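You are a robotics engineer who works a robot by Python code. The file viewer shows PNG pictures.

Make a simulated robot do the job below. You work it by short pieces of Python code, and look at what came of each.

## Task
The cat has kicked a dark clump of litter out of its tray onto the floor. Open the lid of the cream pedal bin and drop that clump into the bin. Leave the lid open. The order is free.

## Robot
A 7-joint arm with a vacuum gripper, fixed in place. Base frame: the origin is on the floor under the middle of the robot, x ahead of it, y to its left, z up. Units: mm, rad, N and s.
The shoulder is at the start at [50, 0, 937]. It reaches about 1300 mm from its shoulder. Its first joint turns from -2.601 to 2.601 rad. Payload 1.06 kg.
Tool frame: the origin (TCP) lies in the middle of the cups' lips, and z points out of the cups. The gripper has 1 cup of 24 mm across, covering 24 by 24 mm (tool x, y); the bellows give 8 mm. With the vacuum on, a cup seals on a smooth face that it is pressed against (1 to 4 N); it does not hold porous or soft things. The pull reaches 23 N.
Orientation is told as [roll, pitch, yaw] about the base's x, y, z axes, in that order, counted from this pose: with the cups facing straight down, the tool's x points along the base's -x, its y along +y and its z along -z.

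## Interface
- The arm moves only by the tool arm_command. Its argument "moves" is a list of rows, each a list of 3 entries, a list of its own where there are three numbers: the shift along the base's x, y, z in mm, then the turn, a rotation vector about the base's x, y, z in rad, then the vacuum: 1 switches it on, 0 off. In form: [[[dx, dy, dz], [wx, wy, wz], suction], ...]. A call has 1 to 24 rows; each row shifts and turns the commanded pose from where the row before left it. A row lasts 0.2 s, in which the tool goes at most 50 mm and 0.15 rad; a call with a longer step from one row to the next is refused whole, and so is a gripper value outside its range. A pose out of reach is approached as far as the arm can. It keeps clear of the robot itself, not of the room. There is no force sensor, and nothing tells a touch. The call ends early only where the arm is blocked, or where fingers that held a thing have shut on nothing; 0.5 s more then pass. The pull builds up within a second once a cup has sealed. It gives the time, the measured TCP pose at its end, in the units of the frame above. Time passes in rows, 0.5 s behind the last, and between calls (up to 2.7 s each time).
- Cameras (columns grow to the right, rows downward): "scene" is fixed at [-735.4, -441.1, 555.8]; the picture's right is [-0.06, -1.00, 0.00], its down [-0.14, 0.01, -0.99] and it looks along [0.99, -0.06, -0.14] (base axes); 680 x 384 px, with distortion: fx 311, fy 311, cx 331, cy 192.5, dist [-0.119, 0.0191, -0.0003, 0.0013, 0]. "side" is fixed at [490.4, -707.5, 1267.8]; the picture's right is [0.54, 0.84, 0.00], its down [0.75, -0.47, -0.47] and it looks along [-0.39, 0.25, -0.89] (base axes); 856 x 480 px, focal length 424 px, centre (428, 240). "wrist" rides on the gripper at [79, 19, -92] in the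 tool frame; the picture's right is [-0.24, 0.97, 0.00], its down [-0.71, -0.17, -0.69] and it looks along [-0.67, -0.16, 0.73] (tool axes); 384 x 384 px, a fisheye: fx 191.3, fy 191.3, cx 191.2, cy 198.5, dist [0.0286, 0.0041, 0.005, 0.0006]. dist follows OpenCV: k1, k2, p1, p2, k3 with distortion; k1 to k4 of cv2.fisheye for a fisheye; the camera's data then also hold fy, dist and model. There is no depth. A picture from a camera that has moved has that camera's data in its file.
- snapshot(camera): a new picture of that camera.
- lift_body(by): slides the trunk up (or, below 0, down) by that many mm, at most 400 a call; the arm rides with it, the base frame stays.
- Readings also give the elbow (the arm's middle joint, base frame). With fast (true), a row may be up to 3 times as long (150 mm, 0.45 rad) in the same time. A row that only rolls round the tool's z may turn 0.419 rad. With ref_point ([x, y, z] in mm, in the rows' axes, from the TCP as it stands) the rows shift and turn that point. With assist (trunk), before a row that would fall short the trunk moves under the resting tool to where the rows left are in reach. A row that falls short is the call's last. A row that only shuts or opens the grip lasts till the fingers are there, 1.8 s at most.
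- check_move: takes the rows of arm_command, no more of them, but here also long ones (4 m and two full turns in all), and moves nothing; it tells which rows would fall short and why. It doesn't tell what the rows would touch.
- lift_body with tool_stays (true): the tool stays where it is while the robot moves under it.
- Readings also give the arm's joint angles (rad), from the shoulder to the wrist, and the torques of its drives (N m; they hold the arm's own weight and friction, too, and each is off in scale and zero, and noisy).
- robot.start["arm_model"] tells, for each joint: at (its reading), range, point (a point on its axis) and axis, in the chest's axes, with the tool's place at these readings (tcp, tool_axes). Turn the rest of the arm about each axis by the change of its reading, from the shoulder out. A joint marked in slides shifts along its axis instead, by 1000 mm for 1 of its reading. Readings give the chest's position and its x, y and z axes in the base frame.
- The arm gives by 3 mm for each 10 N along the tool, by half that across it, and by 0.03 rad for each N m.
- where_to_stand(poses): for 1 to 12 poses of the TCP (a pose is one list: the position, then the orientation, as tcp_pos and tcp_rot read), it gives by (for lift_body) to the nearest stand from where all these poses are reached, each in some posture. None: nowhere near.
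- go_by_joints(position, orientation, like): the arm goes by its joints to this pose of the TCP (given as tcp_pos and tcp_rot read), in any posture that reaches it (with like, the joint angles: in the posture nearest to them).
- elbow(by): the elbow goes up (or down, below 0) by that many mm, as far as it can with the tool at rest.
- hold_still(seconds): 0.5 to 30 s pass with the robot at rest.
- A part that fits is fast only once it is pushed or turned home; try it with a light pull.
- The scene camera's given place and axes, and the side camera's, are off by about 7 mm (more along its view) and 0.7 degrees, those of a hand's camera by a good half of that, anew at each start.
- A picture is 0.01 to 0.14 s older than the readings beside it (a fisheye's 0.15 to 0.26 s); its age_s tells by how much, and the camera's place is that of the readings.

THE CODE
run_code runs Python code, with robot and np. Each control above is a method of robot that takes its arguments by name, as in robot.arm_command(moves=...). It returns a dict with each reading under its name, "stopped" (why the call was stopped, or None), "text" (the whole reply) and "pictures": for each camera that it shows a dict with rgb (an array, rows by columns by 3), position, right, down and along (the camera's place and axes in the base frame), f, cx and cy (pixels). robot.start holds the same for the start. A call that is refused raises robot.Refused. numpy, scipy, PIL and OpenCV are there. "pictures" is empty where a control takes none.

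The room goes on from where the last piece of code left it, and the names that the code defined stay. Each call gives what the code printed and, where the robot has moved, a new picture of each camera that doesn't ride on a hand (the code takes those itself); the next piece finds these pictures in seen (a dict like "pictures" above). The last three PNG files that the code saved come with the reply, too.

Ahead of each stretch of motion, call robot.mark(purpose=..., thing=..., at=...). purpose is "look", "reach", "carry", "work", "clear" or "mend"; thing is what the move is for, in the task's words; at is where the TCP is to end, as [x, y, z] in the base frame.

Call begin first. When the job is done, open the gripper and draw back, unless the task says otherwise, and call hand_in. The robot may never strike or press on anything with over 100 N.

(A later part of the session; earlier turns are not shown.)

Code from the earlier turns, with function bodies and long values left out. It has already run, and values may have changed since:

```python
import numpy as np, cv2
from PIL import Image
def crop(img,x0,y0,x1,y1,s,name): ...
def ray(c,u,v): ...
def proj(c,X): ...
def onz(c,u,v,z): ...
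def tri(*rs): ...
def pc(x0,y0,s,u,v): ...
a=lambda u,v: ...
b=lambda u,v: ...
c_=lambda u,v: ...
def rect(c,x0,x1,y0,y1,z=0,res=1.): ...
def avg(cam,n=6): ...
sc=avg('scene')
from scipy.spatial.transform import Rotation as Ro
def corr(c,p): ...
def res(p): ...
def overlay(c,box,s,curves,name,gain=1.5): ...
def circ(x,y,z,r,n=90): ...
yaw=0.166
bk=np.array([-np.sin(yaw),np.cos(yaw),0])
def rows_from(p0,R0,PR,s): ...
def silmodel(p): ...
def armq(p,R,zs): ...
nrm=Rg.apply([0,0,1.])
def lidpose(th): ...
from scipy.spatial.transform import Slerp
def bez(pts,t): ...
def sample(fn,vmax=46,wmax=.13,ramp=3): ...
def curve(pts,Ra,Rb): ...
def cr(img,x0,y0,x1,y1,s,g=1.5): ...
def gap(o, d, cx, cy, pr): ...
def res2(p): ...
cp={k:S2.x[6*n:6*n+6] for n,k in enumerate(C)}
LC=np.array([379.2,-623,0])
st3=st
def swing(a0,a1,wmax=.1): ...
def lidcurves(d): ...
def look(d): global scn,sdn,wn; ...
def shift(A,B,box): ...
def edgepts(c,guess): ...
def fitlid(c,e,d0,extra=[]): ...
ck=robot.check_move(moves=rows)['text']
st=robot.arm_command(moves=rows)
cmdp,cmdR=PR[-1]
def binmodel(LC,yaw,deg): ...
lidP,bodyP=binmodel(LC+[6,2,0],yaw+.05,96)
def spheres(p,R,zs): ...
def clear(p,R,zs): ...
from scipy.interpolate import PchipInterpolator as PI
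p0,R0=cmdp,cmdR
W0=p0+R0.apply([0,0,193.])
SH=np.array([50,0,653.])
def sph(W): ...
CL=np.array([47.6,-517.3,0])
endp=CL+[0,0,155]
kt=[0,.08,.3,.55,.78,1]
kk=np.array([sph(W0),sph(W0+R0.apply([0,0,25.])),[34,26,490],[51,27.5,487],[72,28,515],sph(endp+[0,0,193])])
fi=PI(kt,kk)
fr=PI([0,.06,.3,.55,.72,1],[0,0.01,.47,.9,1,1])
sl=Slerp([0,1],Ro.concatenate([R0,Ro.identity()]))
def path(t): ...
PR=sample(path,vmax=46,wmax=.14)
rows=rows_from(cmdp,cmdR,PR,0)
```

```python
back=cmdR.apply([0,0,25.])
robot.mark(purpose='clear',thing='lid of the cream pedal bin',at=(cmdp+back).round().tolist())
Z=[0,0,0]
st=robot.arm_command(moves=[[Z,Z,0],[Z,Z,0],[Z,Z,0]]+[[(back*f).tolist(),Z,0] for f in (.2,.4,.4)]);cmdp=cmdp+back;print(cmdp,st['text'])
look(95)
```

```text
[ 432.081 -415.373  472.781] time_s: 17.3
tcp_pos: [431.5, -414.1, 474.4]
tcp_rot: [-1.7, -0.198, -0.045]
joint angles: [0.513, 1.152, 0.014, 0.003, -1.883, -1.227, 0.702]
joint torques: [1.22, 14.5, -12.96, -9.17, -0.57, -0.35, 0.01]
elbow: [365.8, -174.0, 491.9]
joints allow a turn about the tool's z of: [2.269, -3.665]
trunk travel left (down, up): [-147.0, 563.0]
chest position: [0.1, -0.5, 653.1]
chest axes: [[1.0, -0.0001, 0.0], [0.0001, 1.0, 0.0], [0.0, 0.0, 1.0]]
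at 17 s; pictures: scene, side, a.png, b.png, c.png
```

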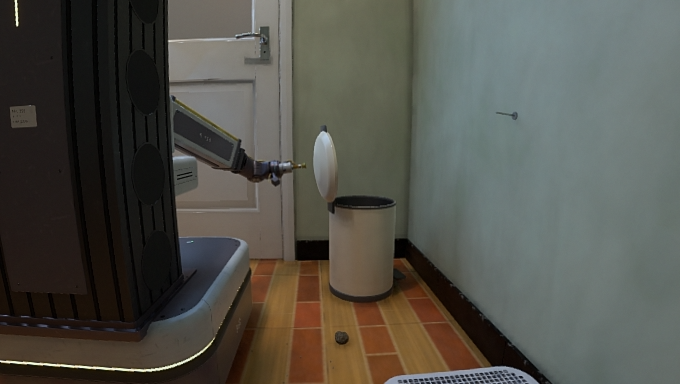

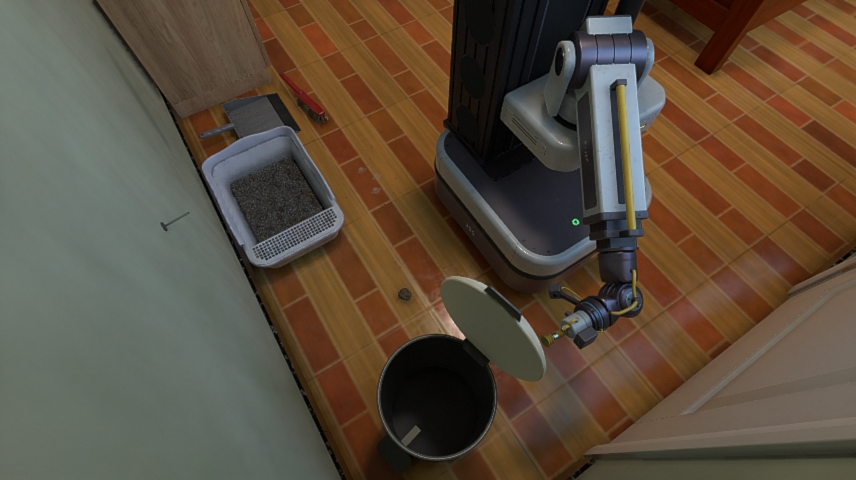

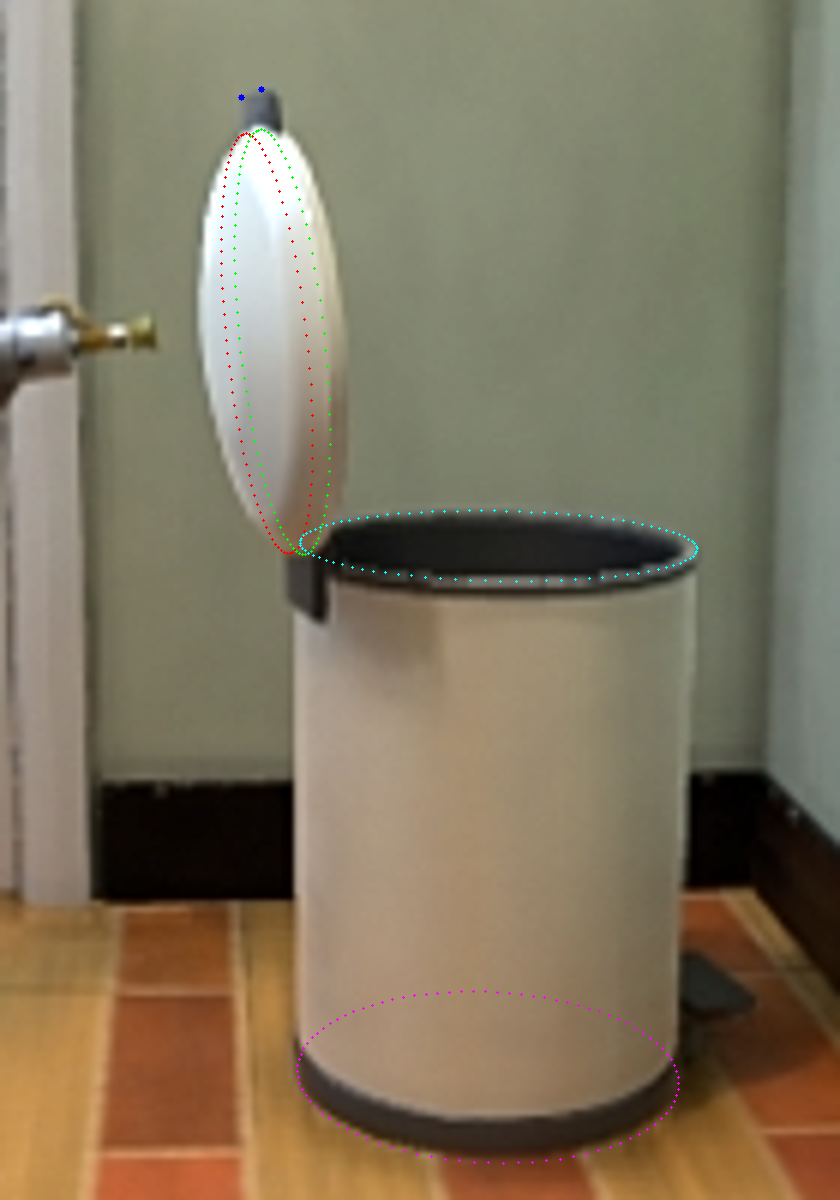

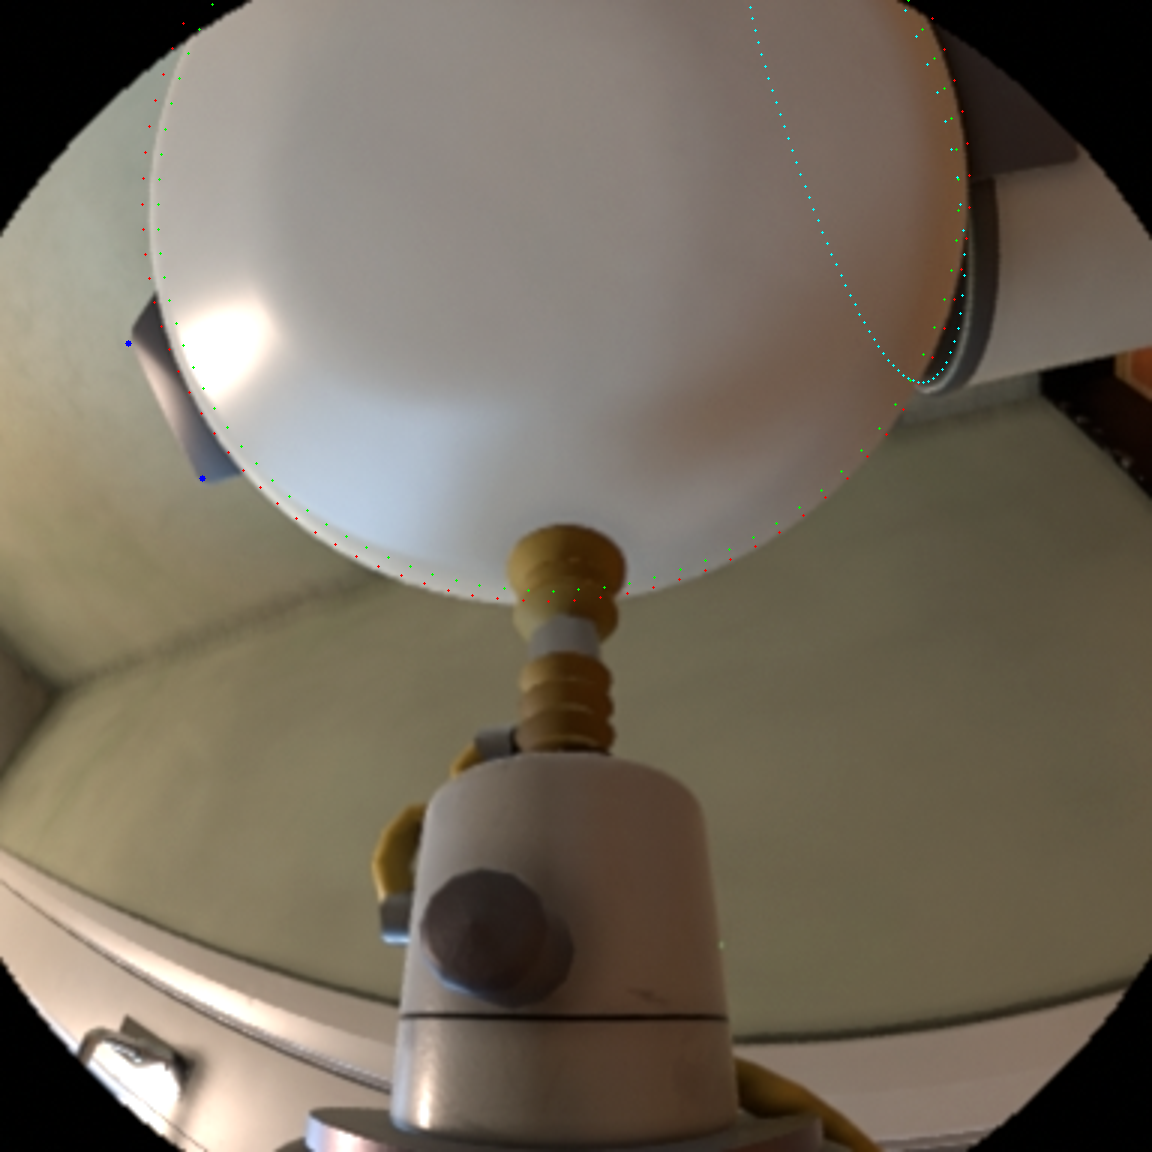

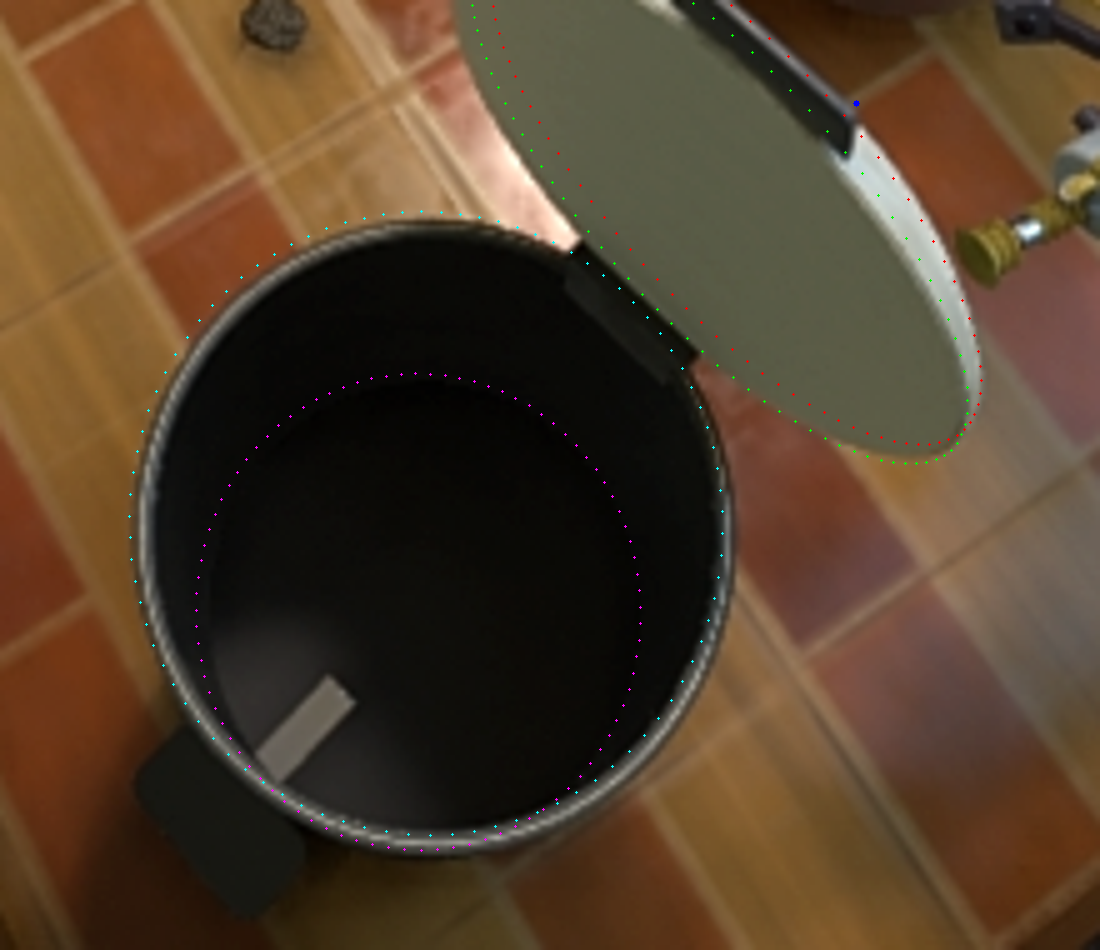

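```python
sc_open,sd_open=scn,sdn
LC2=LC+[7,1,0];yaw2=yaw+.055
lidP,bodyP=binmodel(LC2,yaw2,94.5)
R0=cmdR;W0=cmdp+R0.apply([0,0,193.])
kt=[0,.25,.5,.68,.82,1]
kk=np.array([sph(W0),[35,26.5,490],[51,28,488],[66,29,489],[78,30,522],sph(endp+[0,0,193])])
fi=PI(kt,kk);fr=PI([0,.25,.5,.68,1],[0,.48,.9,1,1]);sl=Slerp([0,1],Ro.concatenate([R0,Ro.identity()]))
PR=sample(path,vmax=46,wmax=.14)
cl=np.array([clear(p,R,653) for p,R in PR]);print(cl.T)
rows=rows_from(cmdp,cmdR,PR,0);print(len(rows))
ck=robot.check_move(moves=rows)['text'];print(ck)
if 'every' in ck and cl.min()>15:
    robot.mark(purpose='reach',thing='dark clump of litter',at=[48,-517,26])
    st=robot.arm_command(moves=rows);cmdp,cmdR=PR[-1];print(cmdp,st['text'])
    look(95);w4,sc_4,st4=wn,scn,st
    overlay(wn,(0,0,384,384),3,[[CL+[0,0,12]],[st['tcp_pos']]],'b.png',1.2)
```

```text
[[ 28  29  32  37  45  58  75  91  94  96  90  74  56  48  49  54  69  94
  122 142 152]
 [177 177 175 171 164 157 149 140 128 115 102  86  69  61  63  62  77 102
  127 144 152]
 [138 126 110  96  89  89  94 101 107 113 120 117 107 103 106 108 115 129
  143 154 160]]
21
every row is in reach
[  47.6 -517.3  155. ] time_s: 22.0
tcp_pos: [48.7, -518.6, 155.0]
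tcp_rot: [0.0, 0.0, 0.0]
joint angles: [1.574, 1.04, 0.061, 0.059, 0.0, -1.037, -1.576]
joint torques: [1.43, 15.33, -16.62, -11.54, -0.13, 0.14, 0.07]
elbow: [48.5, -431.2, 398.9]
joints allow a turn about the tool's z of: [4.538, -1.396]
trunk travel left (down, up): [-147.0, 563.0]
chest position: [0.1, -0.5, 653.1]
chest axes: [[1.0, 0.0, 0.0], [0.0, 1.0, 0.0001], [0.0, -0.0001, 1.0]]
at 22 s; pictures: scene, side, a.png, c.png, b.png
```

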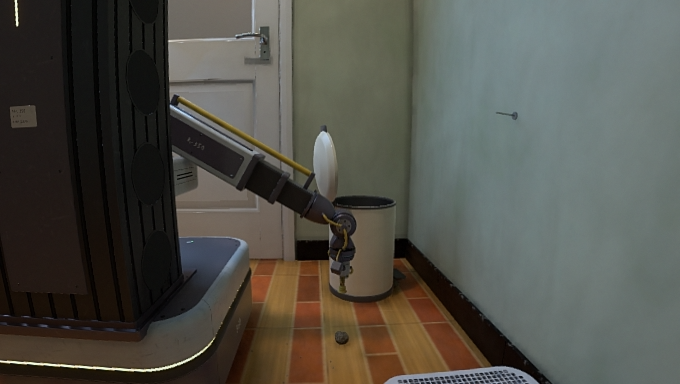

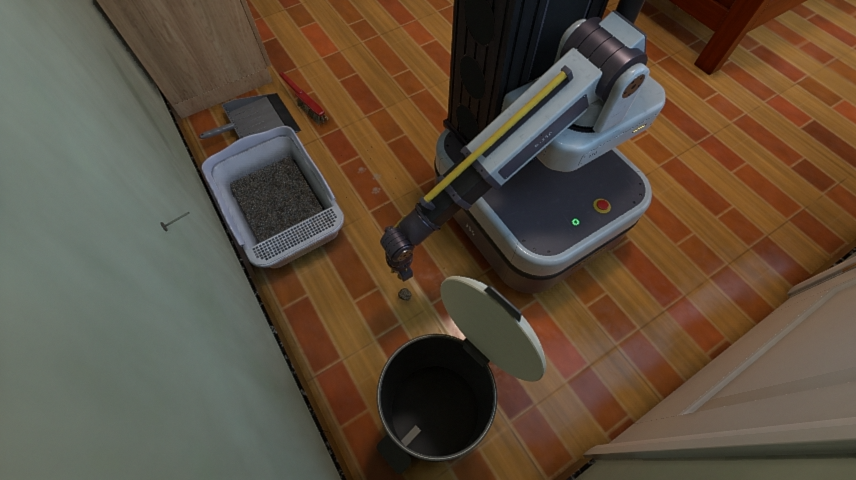

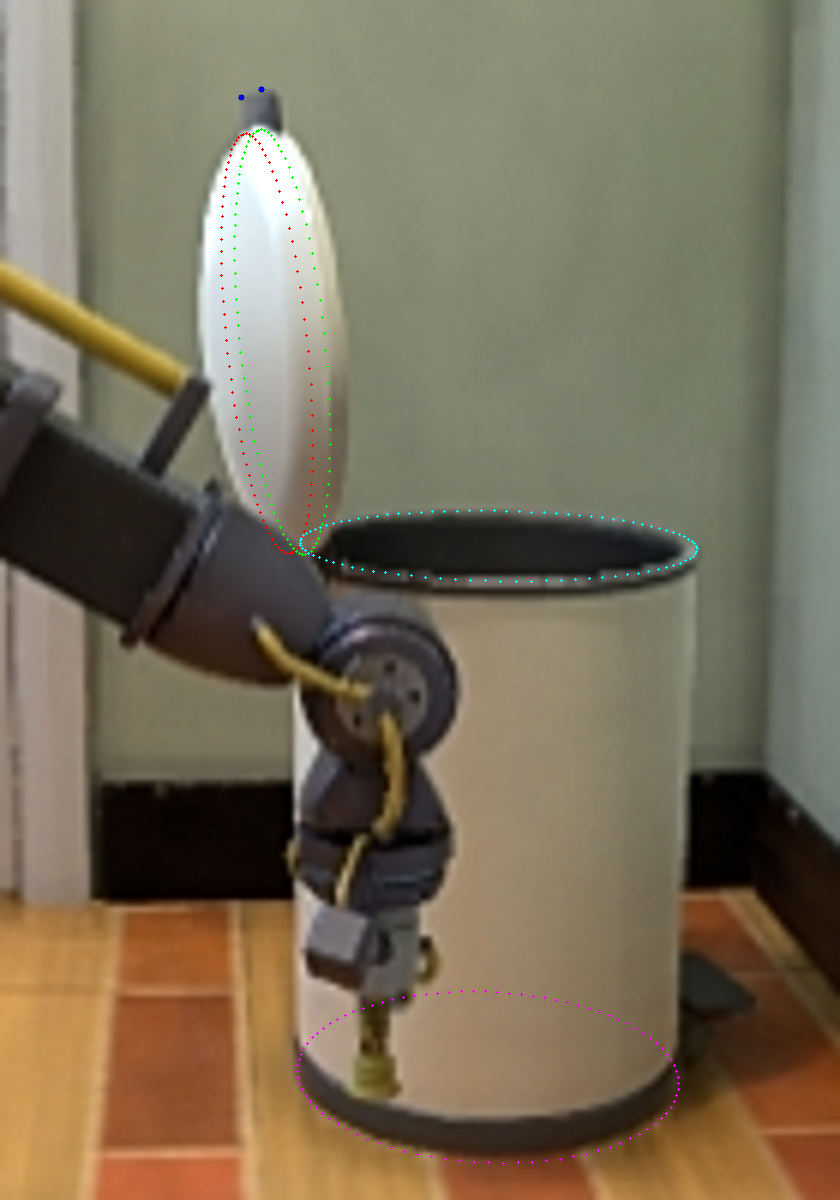

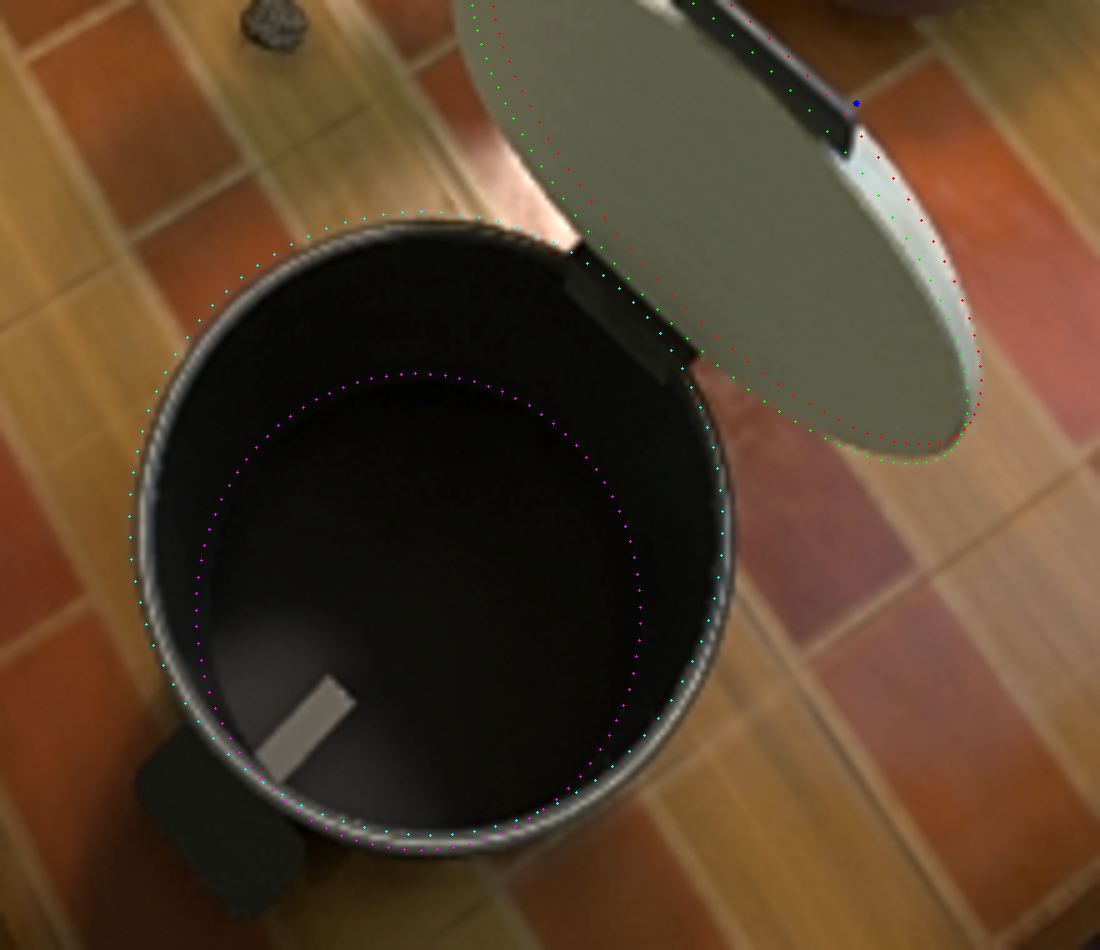

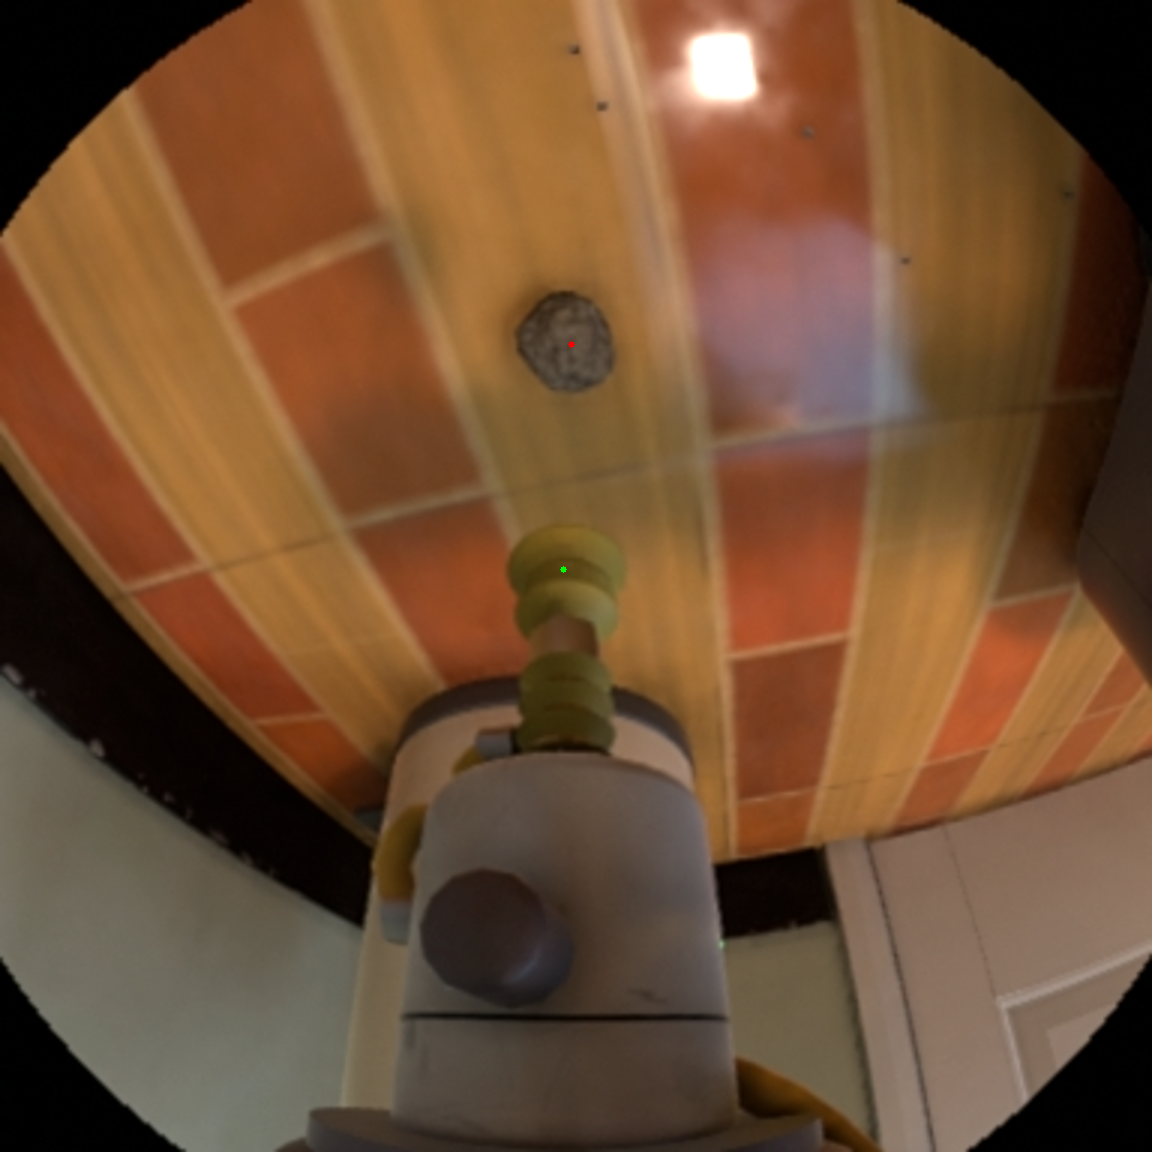

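```python
w4=corr(avg('wrist',10),cp['wrist'])
robot.mark(purpose='reach',thing='dark clump of litter',at=[48,-518,26])
st=robot.lift_body(by=-95);cmdp=cmdp+[0,0,-95];print(st['text'])
w5=corr(avg('wrist',10),cp['wrist']);sc_5=corr(avg('scene',6),cp['scene']);st5=st
overlay(w5,(130,100,250,220),8,[[CL+[0,0,12]],[st['tcp_pos']],circ(*CL[:2],26,12,24)],'a.png',1.6)
overlay(sc_5,(320,300,365,355),16,[[CL+[0,0,12]],[st['tcp_pos']],circ(*CL[:2],26,12,24)],'b.png',2)
Image.fromarray(np.vstack([np.hstack([np.clip(rect(c,8,88,-558,-478,z=z,res=.25)*1.8,0,255).astype(np.uint8) for z in (10,18,24,30)]) for c in (w4,w5,sc_5)])).save('c.png')
```

```text
time_s: 23.7
tcp_pos: [48.0, -516.9, 62.4]
tcp_rot: [0.0, 0.002, 0.0]
joint angles: [1.574, 1.047, 0.061, 0.058, -0.002, -1.044, -1.573]
joint torques: [1.76, 15.23, -16.04, -11.57, -0.07, 0.12, 0.06]
elbow: [49.5, -433.1, 305.2]
trunk travel left (down, up): [-52.0, 658.0]
chest position: [-0.3, -0.2, 553.0]
chest axes: [[1.0, 0.0, 0.0], [0.0, 1.0, 0.0001], [0.0, -0.0001, 1.0]]
at 24 s; pictures: scene, side, a.png, b.png, c.png
```

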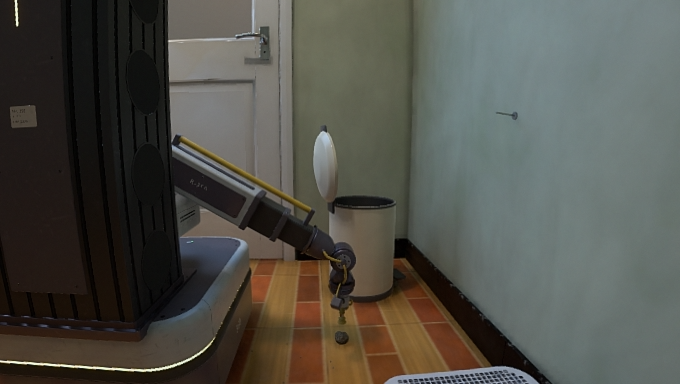

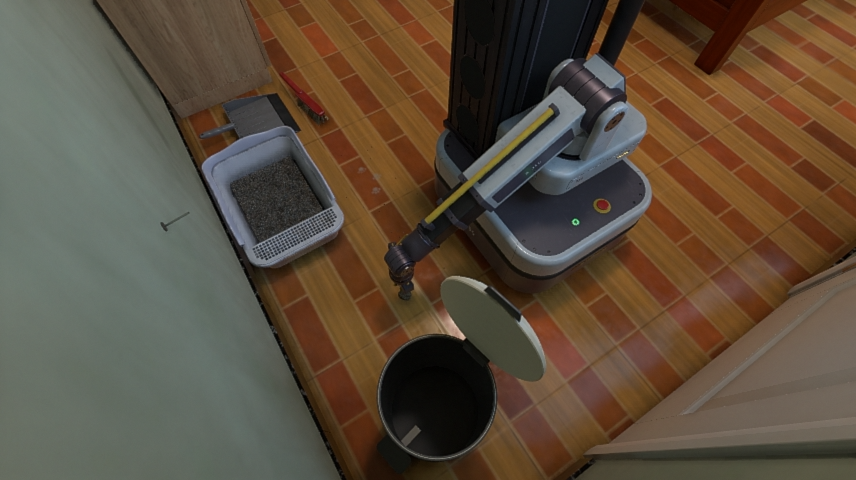

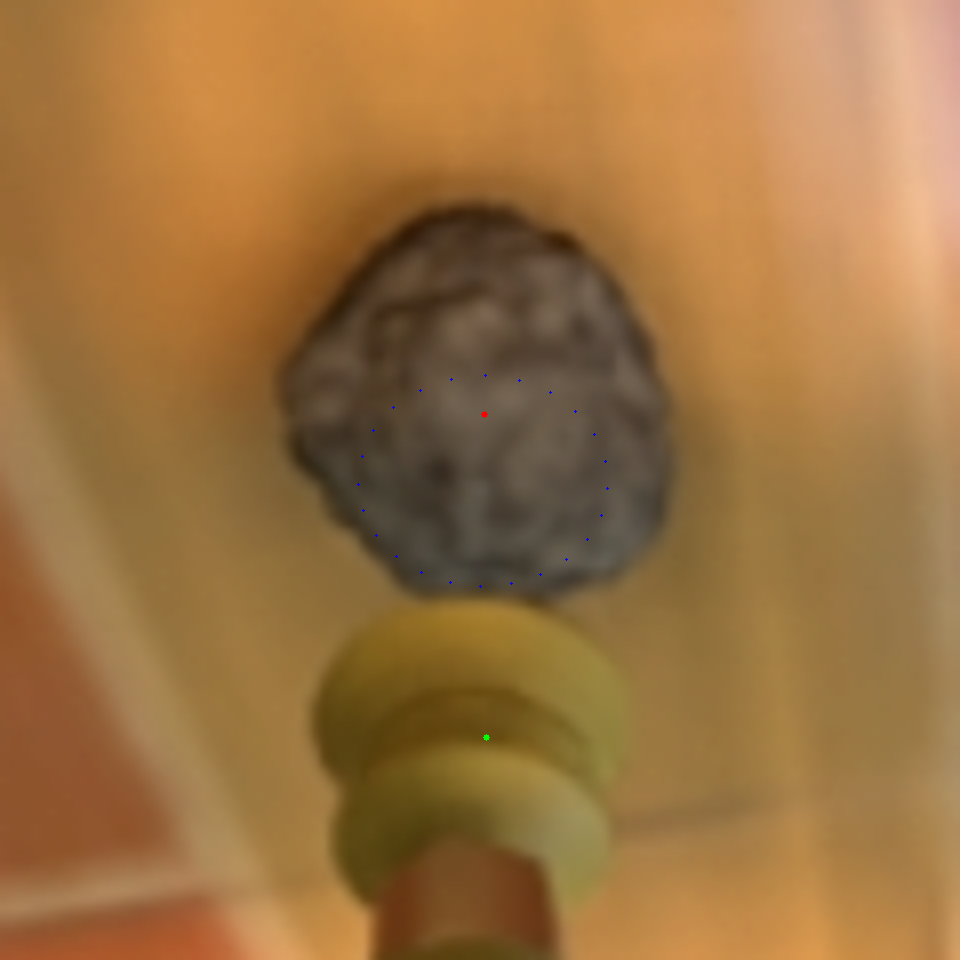

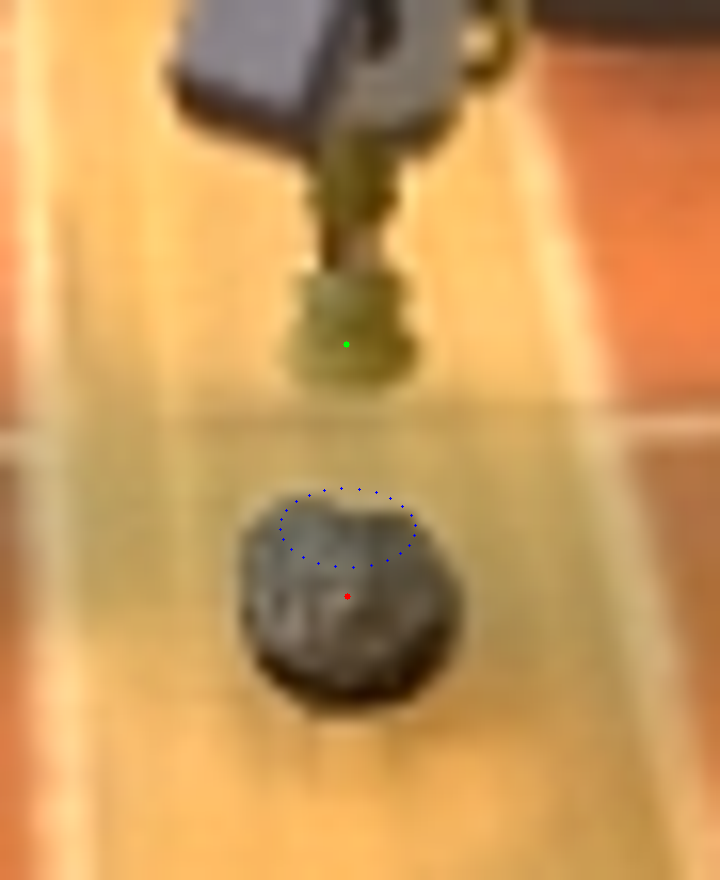

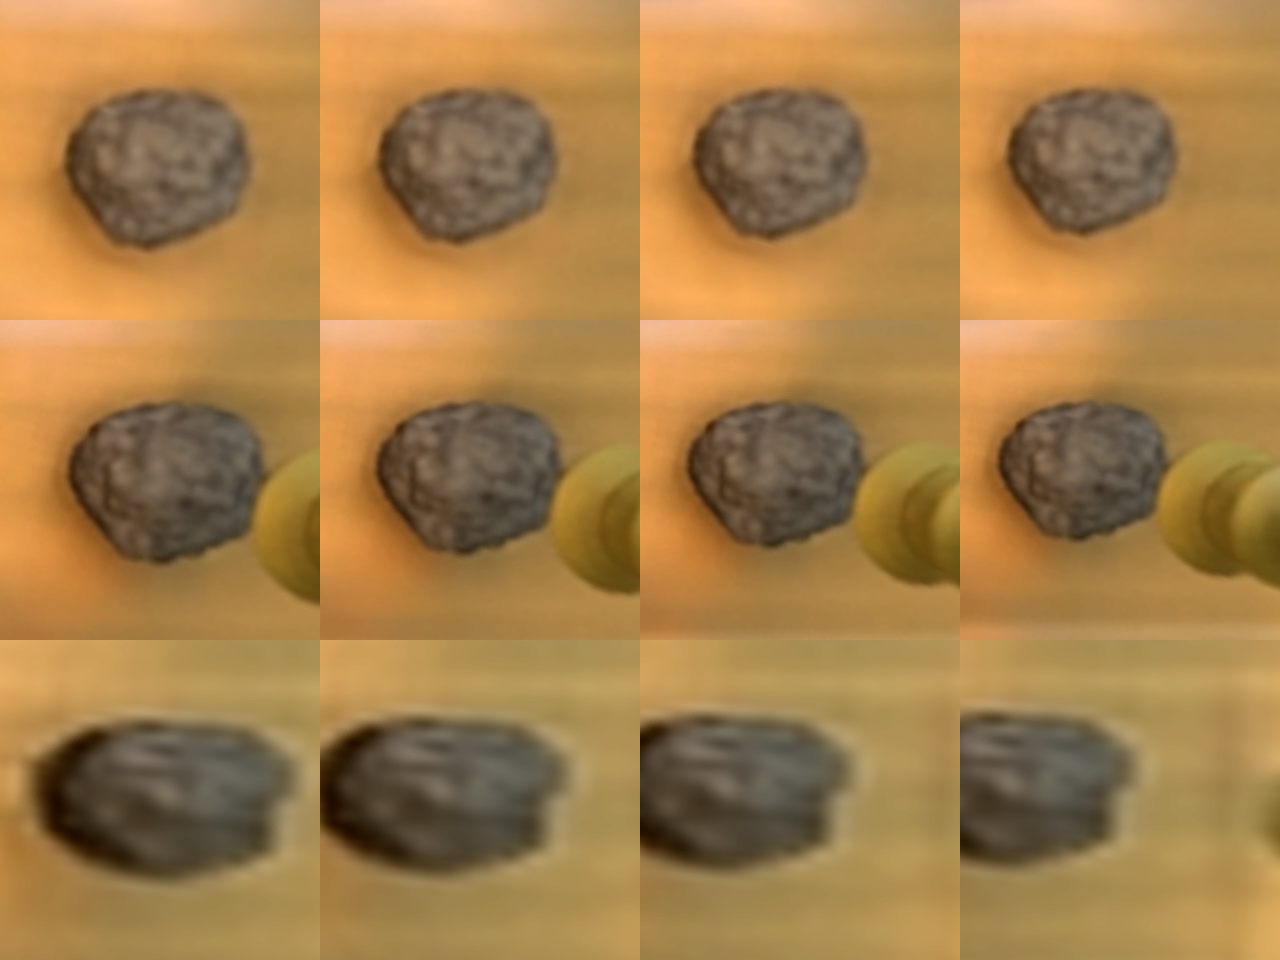

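```python
robot.mark(purpose='reach',thing='dark clump of litter',at=[48,-517,21])
rows=[[[0,0,-d],Z,1] for d in (11,12,7,4,3,2)]+[[Z,Z,1]]
st=robot.arm_command(moves=rows);cmdp=cmdp+[0,0,-39];print(cmdp,st['text'])
w6=corr(avg('wrist',6),cp['wrist']);sc_6=corr(avg('scene',6),cp['scene'])
Image.fromarray(np.hstack([cr(w5['rgb'],130,110,250,270,5,1.5),cr(w6['rgb'],130,110,250,270,5,1.5)])).save('a.png')
overlay(sc_6,(320,300,365,355),16,[[CL+[0,0,12]],[st['tcp_pos']]],'b.png',2)
```

```text
[  47.6 -517.3   21. ] time_s: 25.2
tcp_pos: [48.0, -517.5, 23.7]
tcp_rot: [0.0, 0.002, 0.0]
joint angles: [1.573, 0.993, 0.07, 0.066, -0.002, -0.991, -1.573]
joint torques: [1.14, 4.44, -2.76, 1.79, 0.03, 0.36, 0.09]
elbow: [50.0, -434.4, 268.3]
joints allow a turn about the tool's z of: [4.538, -1.396]
trunk travel left (down, up): [-52.0, 658.0]
chest position: [-0.3, -0.1, 553.1]
chest axes: [[1.0, 0.0, 0.0], [0.0, 1.0, -0.0002], [0.0, 0.0002, 1.0]]
at 25 s; pictures: scene, side, a.png, b.png
```

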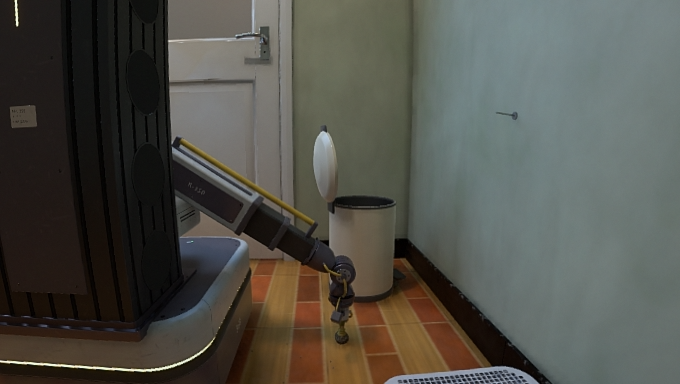

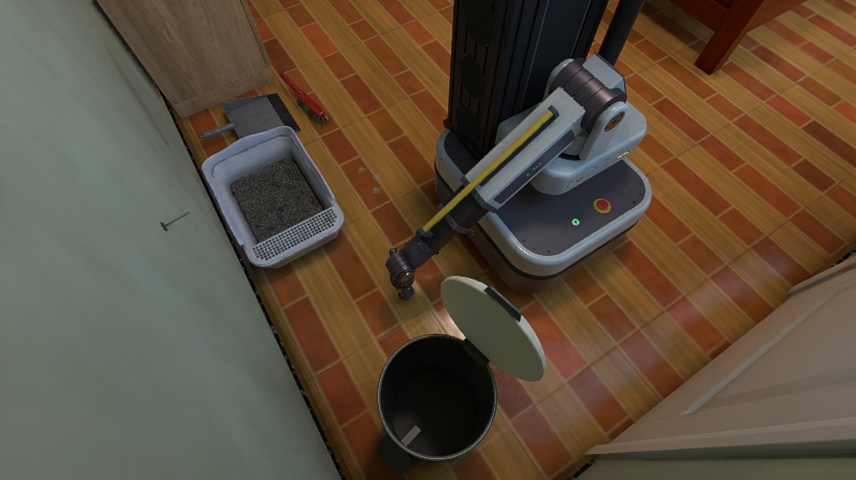

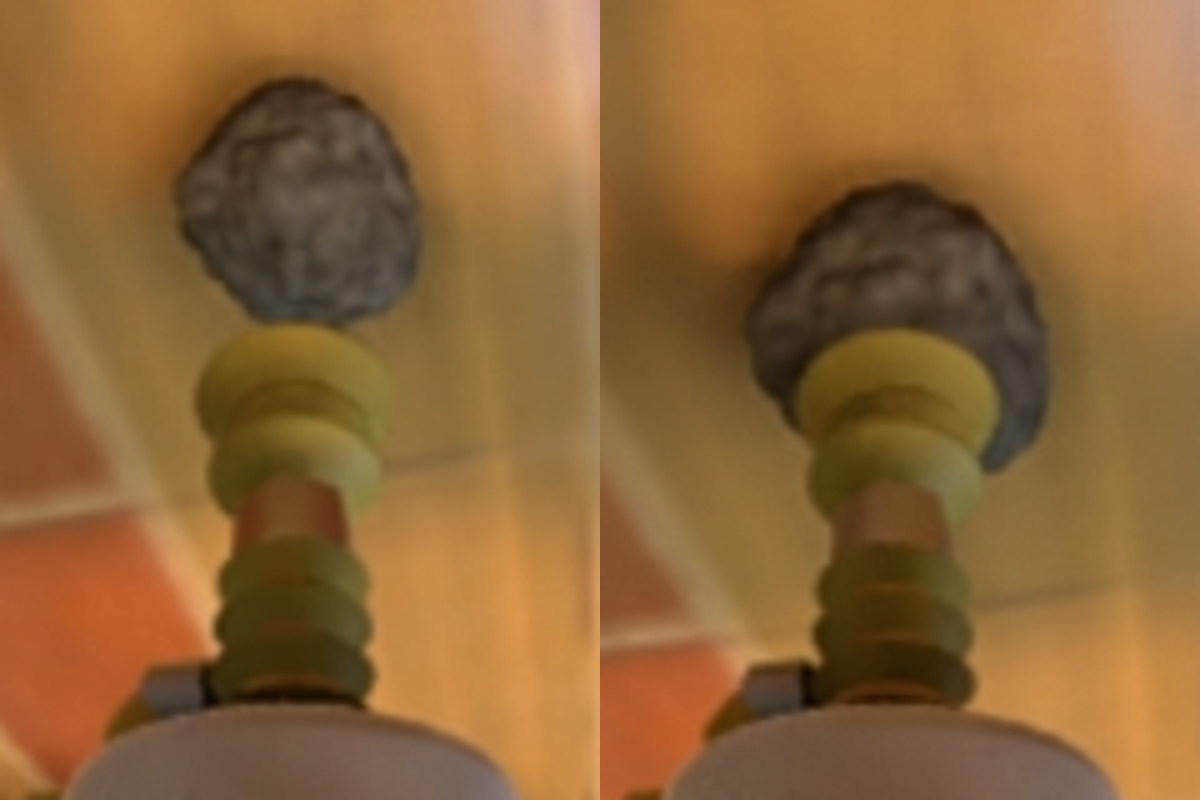

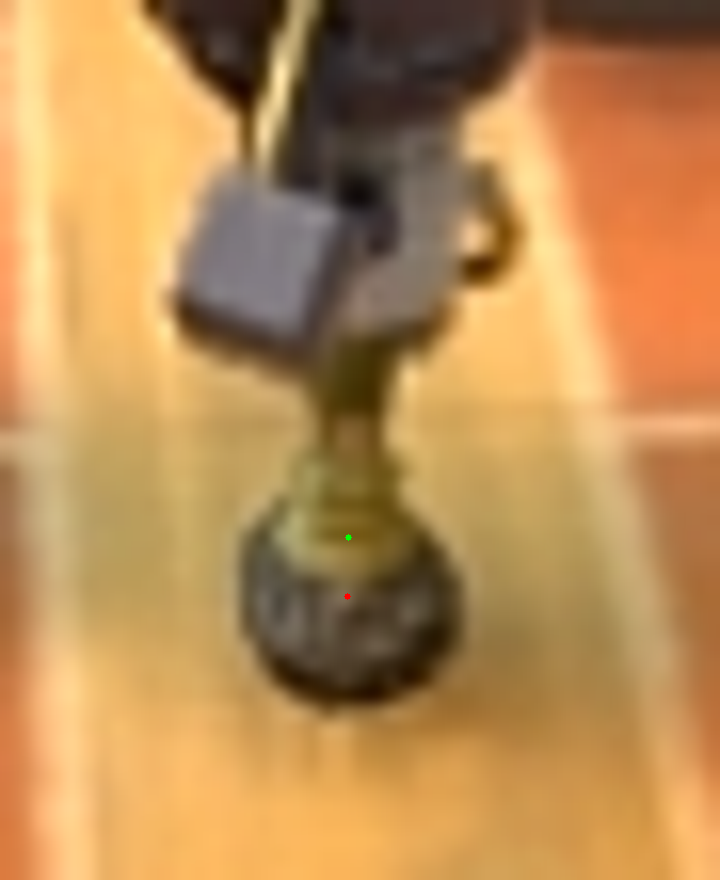

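```python
robot.mark(purpose='carry',thing='dark clump of litter',at=[48,-517,61])
rows=[[[0,0,d],Z,1] for d in (4,9,14,13)]
st=robot.arm_command(moves=rows);cmdp=cmdp+[0,0,40];print(cmdp,st['text'])
w7=corr(avg('wrist',4),cp['wrist']);sc_7=corr(avg('scene',4),cp['scene'])
Image.fromarray(np.hstack([cr(w6['rgb'],130,110,250,270,5,1.5),cr(w7['rgb'],130,110,250,270,5,1.5)])).save('a.png')
overlay(sc_7,(320,300,365,355),16,[[CL+[0,0,12]],[st['tcp_pos']]],'b.png',2)
for tl in (0,10,15,20,25):
    for q in ([360,-650,375],[350,-655,375],[360,-650,350],[350,-655,350]):
        print(tl,q,clear(np.array(q,float),Ro.from_rotvec([0,-np.radians(tl),0]),953))
```

```text
[  47.6 -517.3   61. ] time_s: 26.5
tcp_pos: [49.8, -517.9, 62.2]
tcp_rot: [0.0, 0.0, 0.0]
joint angles: [1.573, 1.047, 0.061, 0.058, -0.002, -1.045, -1.571]
joint torques: [1.55, 6.34, -4.07, 0.33, 0.03, 0.33, 0.07]
elbow: [49.9, -431.1, 301.6]
joints allow a turn about the tool's z of: [4.538, -1.396]
trunk travel left (down, up): [-52.0, 658.0]
chest position: [-0.3, -0.2, 553.0]
chest axes: [[1.0, 0.0, 0.0], [0.0, 1.0, 0.0], [0.0, 0.0, 1.0]]
0 [360, -650, 375] (92, -2, 69)
0 [350, -655, 375] (94, 4, 60)
0 [360, -650, 350] (90, -13, 62)
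0 [350, -655, 350] (92, -5, 51)
10 [360, -650, 375] (87, 13, 68)
10 [350, -655, 375] (90, 21, 59)
10 [360, -650, 350] (85, 1, 52)
10 [350, -655, 350] (89, 6, 50)
15 [360, -650, 375] (85, 18, 67)
15 [350, -655, 375] (89, 24, 58)
15 [360, -650, 350] (84, 3, 43)
15 [350, -655, 350] (88, 9, 45)
20 [360, -650, 375] (84, 20, 60)
20 [350, -655, 375] (88, 26, 57)
20 [360, -650, 350] (83, 6, 35)
20 [350, -655, 350] (88, 12, 38)
25 [360, -650, 375] (83, 22, 51)
25 [350, -655, 375] (88, 28, 54)
25 [360, -650, 350] (84, 8, 27)
25 [350, -655, 350] (86, 15, 31)
at 27 s; pictures: scene, side, a.png, b.png
```

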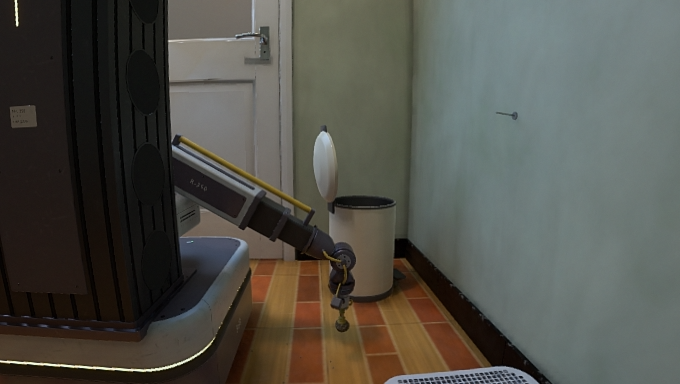

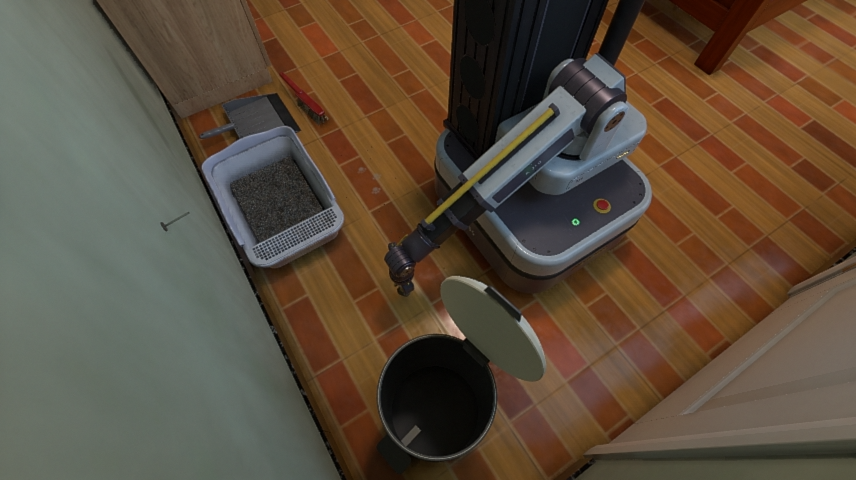

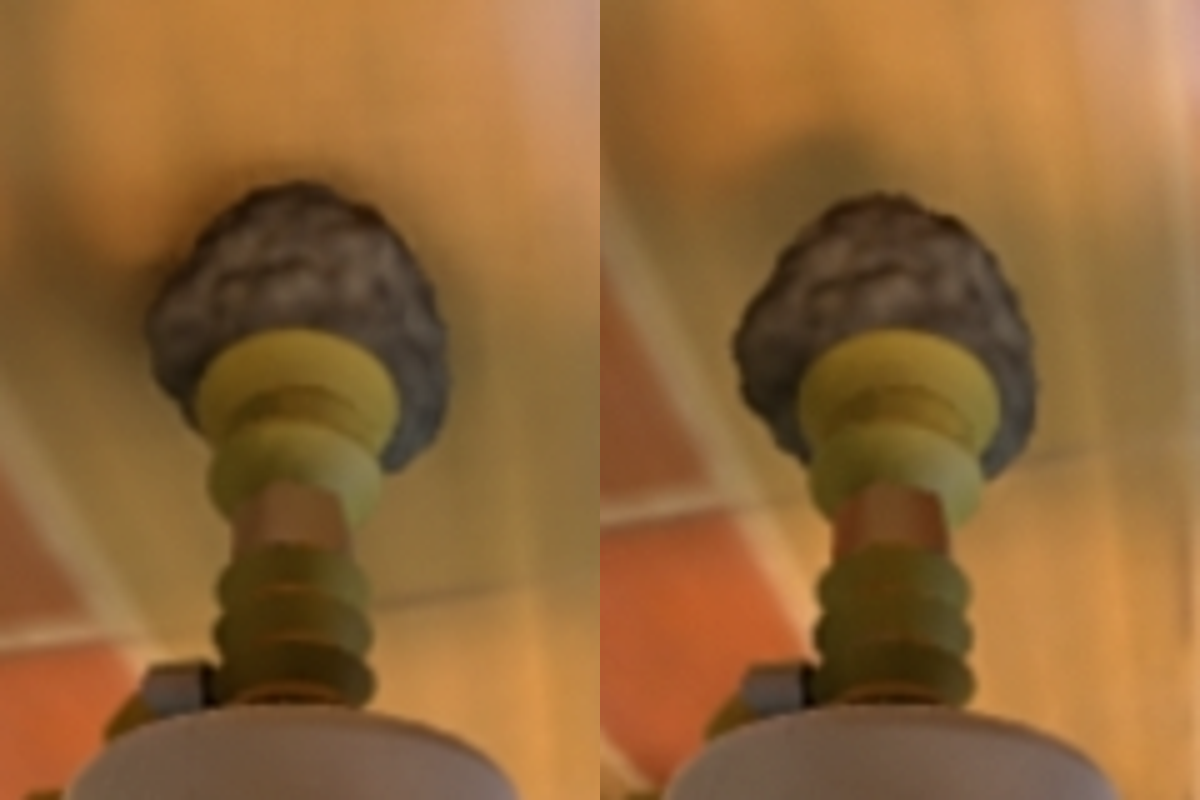

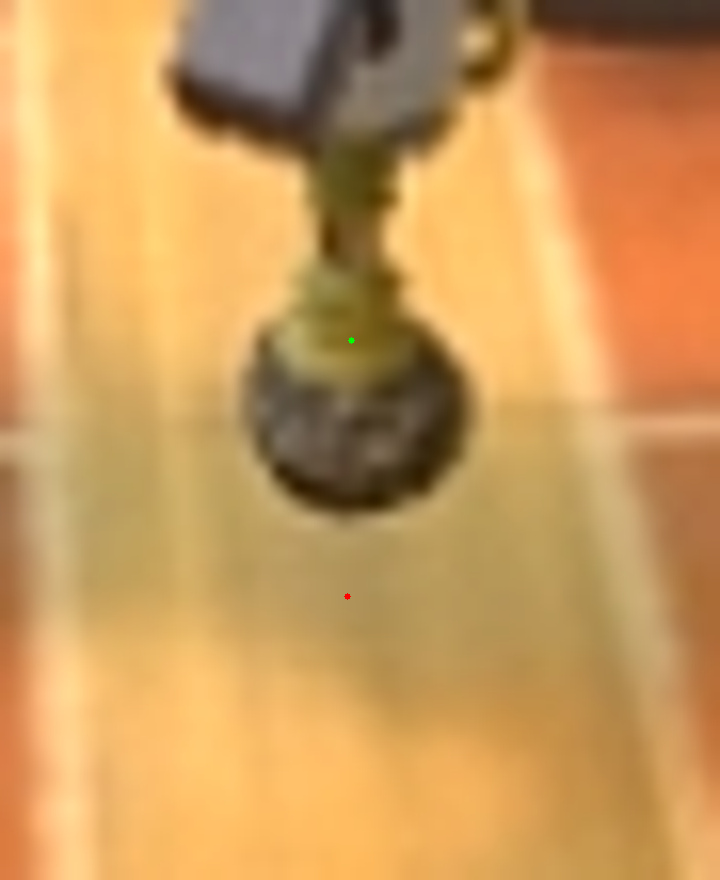

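```python
drop=np.array([341,-654,375.]);Rd=Ro.from_rotvec([0,-np.radians(20),0])
robot.mark(purpose='carry',thing='dark clump of litter',at=drop.tolist())
st=robot.lift_body(by=400);cmdp=cmdp+[0,0,400];print(st['text'])
wv=robot.snapshot(camera='wrist')['pictures']['wrist']['rgb']
patch=wv[156:170,180:200].reshape(-1,3).mean(0);print(patch,w7['rgb'][156:170,180:200].reshape(-1,3).mean(0))
held=patch[2]/patch[0]>.55 and patch[0]<120
PR=sample(curve([cmdp,[180,-610,462],[300,-655,450],drop],cmdR,Rd),vmax=42)
zs=st['chest position'][2]
cl=np.array([clear(p,R,zs) for p,R in PR]);print(cl.T,np.array([p for p,_ in PR]).round().T)
rows=rows_from(cmdp,cmdR,PR,1)
ck=robot.check_move(moves=rows)['text'];print(ck,held)
if held and 'every' in ck and cl.min()>20 and np.linalg.norm(cmdp-st['tcp_pos'])<8:
    st=robot.arm_command(moves=rows);cmdp,cmdR=PR[-1];print(st['text'])
def show():
    global wn,scn,sdn
    wn,scn,sdn=corr(avg('wrist',4),cp['wrist']),corr(avg('scene',4),cp['scene']),corr(avg('side',4),cp['side'])
    overlay(scn,(280,100,420,310),5,[],'a.png',1.5)
    overlay(wn,(0,0,384,384),3,[],'b.png',1.5)
    overlay(sdn,(350,270,570,480),5,[],'c.png',1.8)
show()
```

```text
time_s: 31.6
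tcp_pos: [48.6, -518.2, 462.1]
tcp_rot: [0.0, 0.0, 0.0]
joint angles: [1.573, 1.047, 0.061, 0.058, -0.002, -1.044, -1.573]
joint torques: [1.54, 6.52, -4.27, -0.12, 0.05, 0.38, 0.05]
elbow: [47.8, -432.4, 703.7]
trunk travel left (down, up): [-452.0, 258.0]
chest position: [-0.8, -1.4, 952.7]
chest axes: [[1.0, 0.0, 0.0], [0.0, 1.0, 0.0], [0.0, 0.0, 1.0]]
[70.325 56.339 41.729] [55.05  41.175 28.243]
[[114  98  78  64  61  71  80  87  88  87  87]
 [177 167 149 131 116 102  87  69  51  36  29]
 [234 220 192 161 132 108  89  73  61  54  51]] [[  57.   77.  107.  143.  180.  217.  254.  291.  319.  335.  341.]
 [-524. -537. -557. -578. -598. -616. -632. -644. -652. -654. -654.]
 [ 461.  461.  460.  459.  455.  449.  439.  424.  403.  385.  375.]]
every row is in reach True
time_s: 34.2
tcp_pos: [341.8, -653.1, 374.8]
tcp_rot: [-0.003, -0.344, 0.003]
joint angles: [1.236, 1.051, 0.161, 0.157, 0.396, -0.97, -1.452]
joint torques: [-2.58, 10.41, -3.21, 1.05, 0.18, 0.62, 0.16]
elbow: [249.9, -571.7, 606.4]
joints allow a turn about the tool's z of: [4.363, -1.571]
trunk travel left (down, up): [-452.0, 258.0]
chest position: [-0.8, -1.4, 952.7]
chest axes: [[1.0, 0.0, 0.0], [0.0, 1.0, 0.0], [0.0, 0.0, 1.0]]
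at 34 s; pictures: scene, side, a.png, b.png, c.png
```

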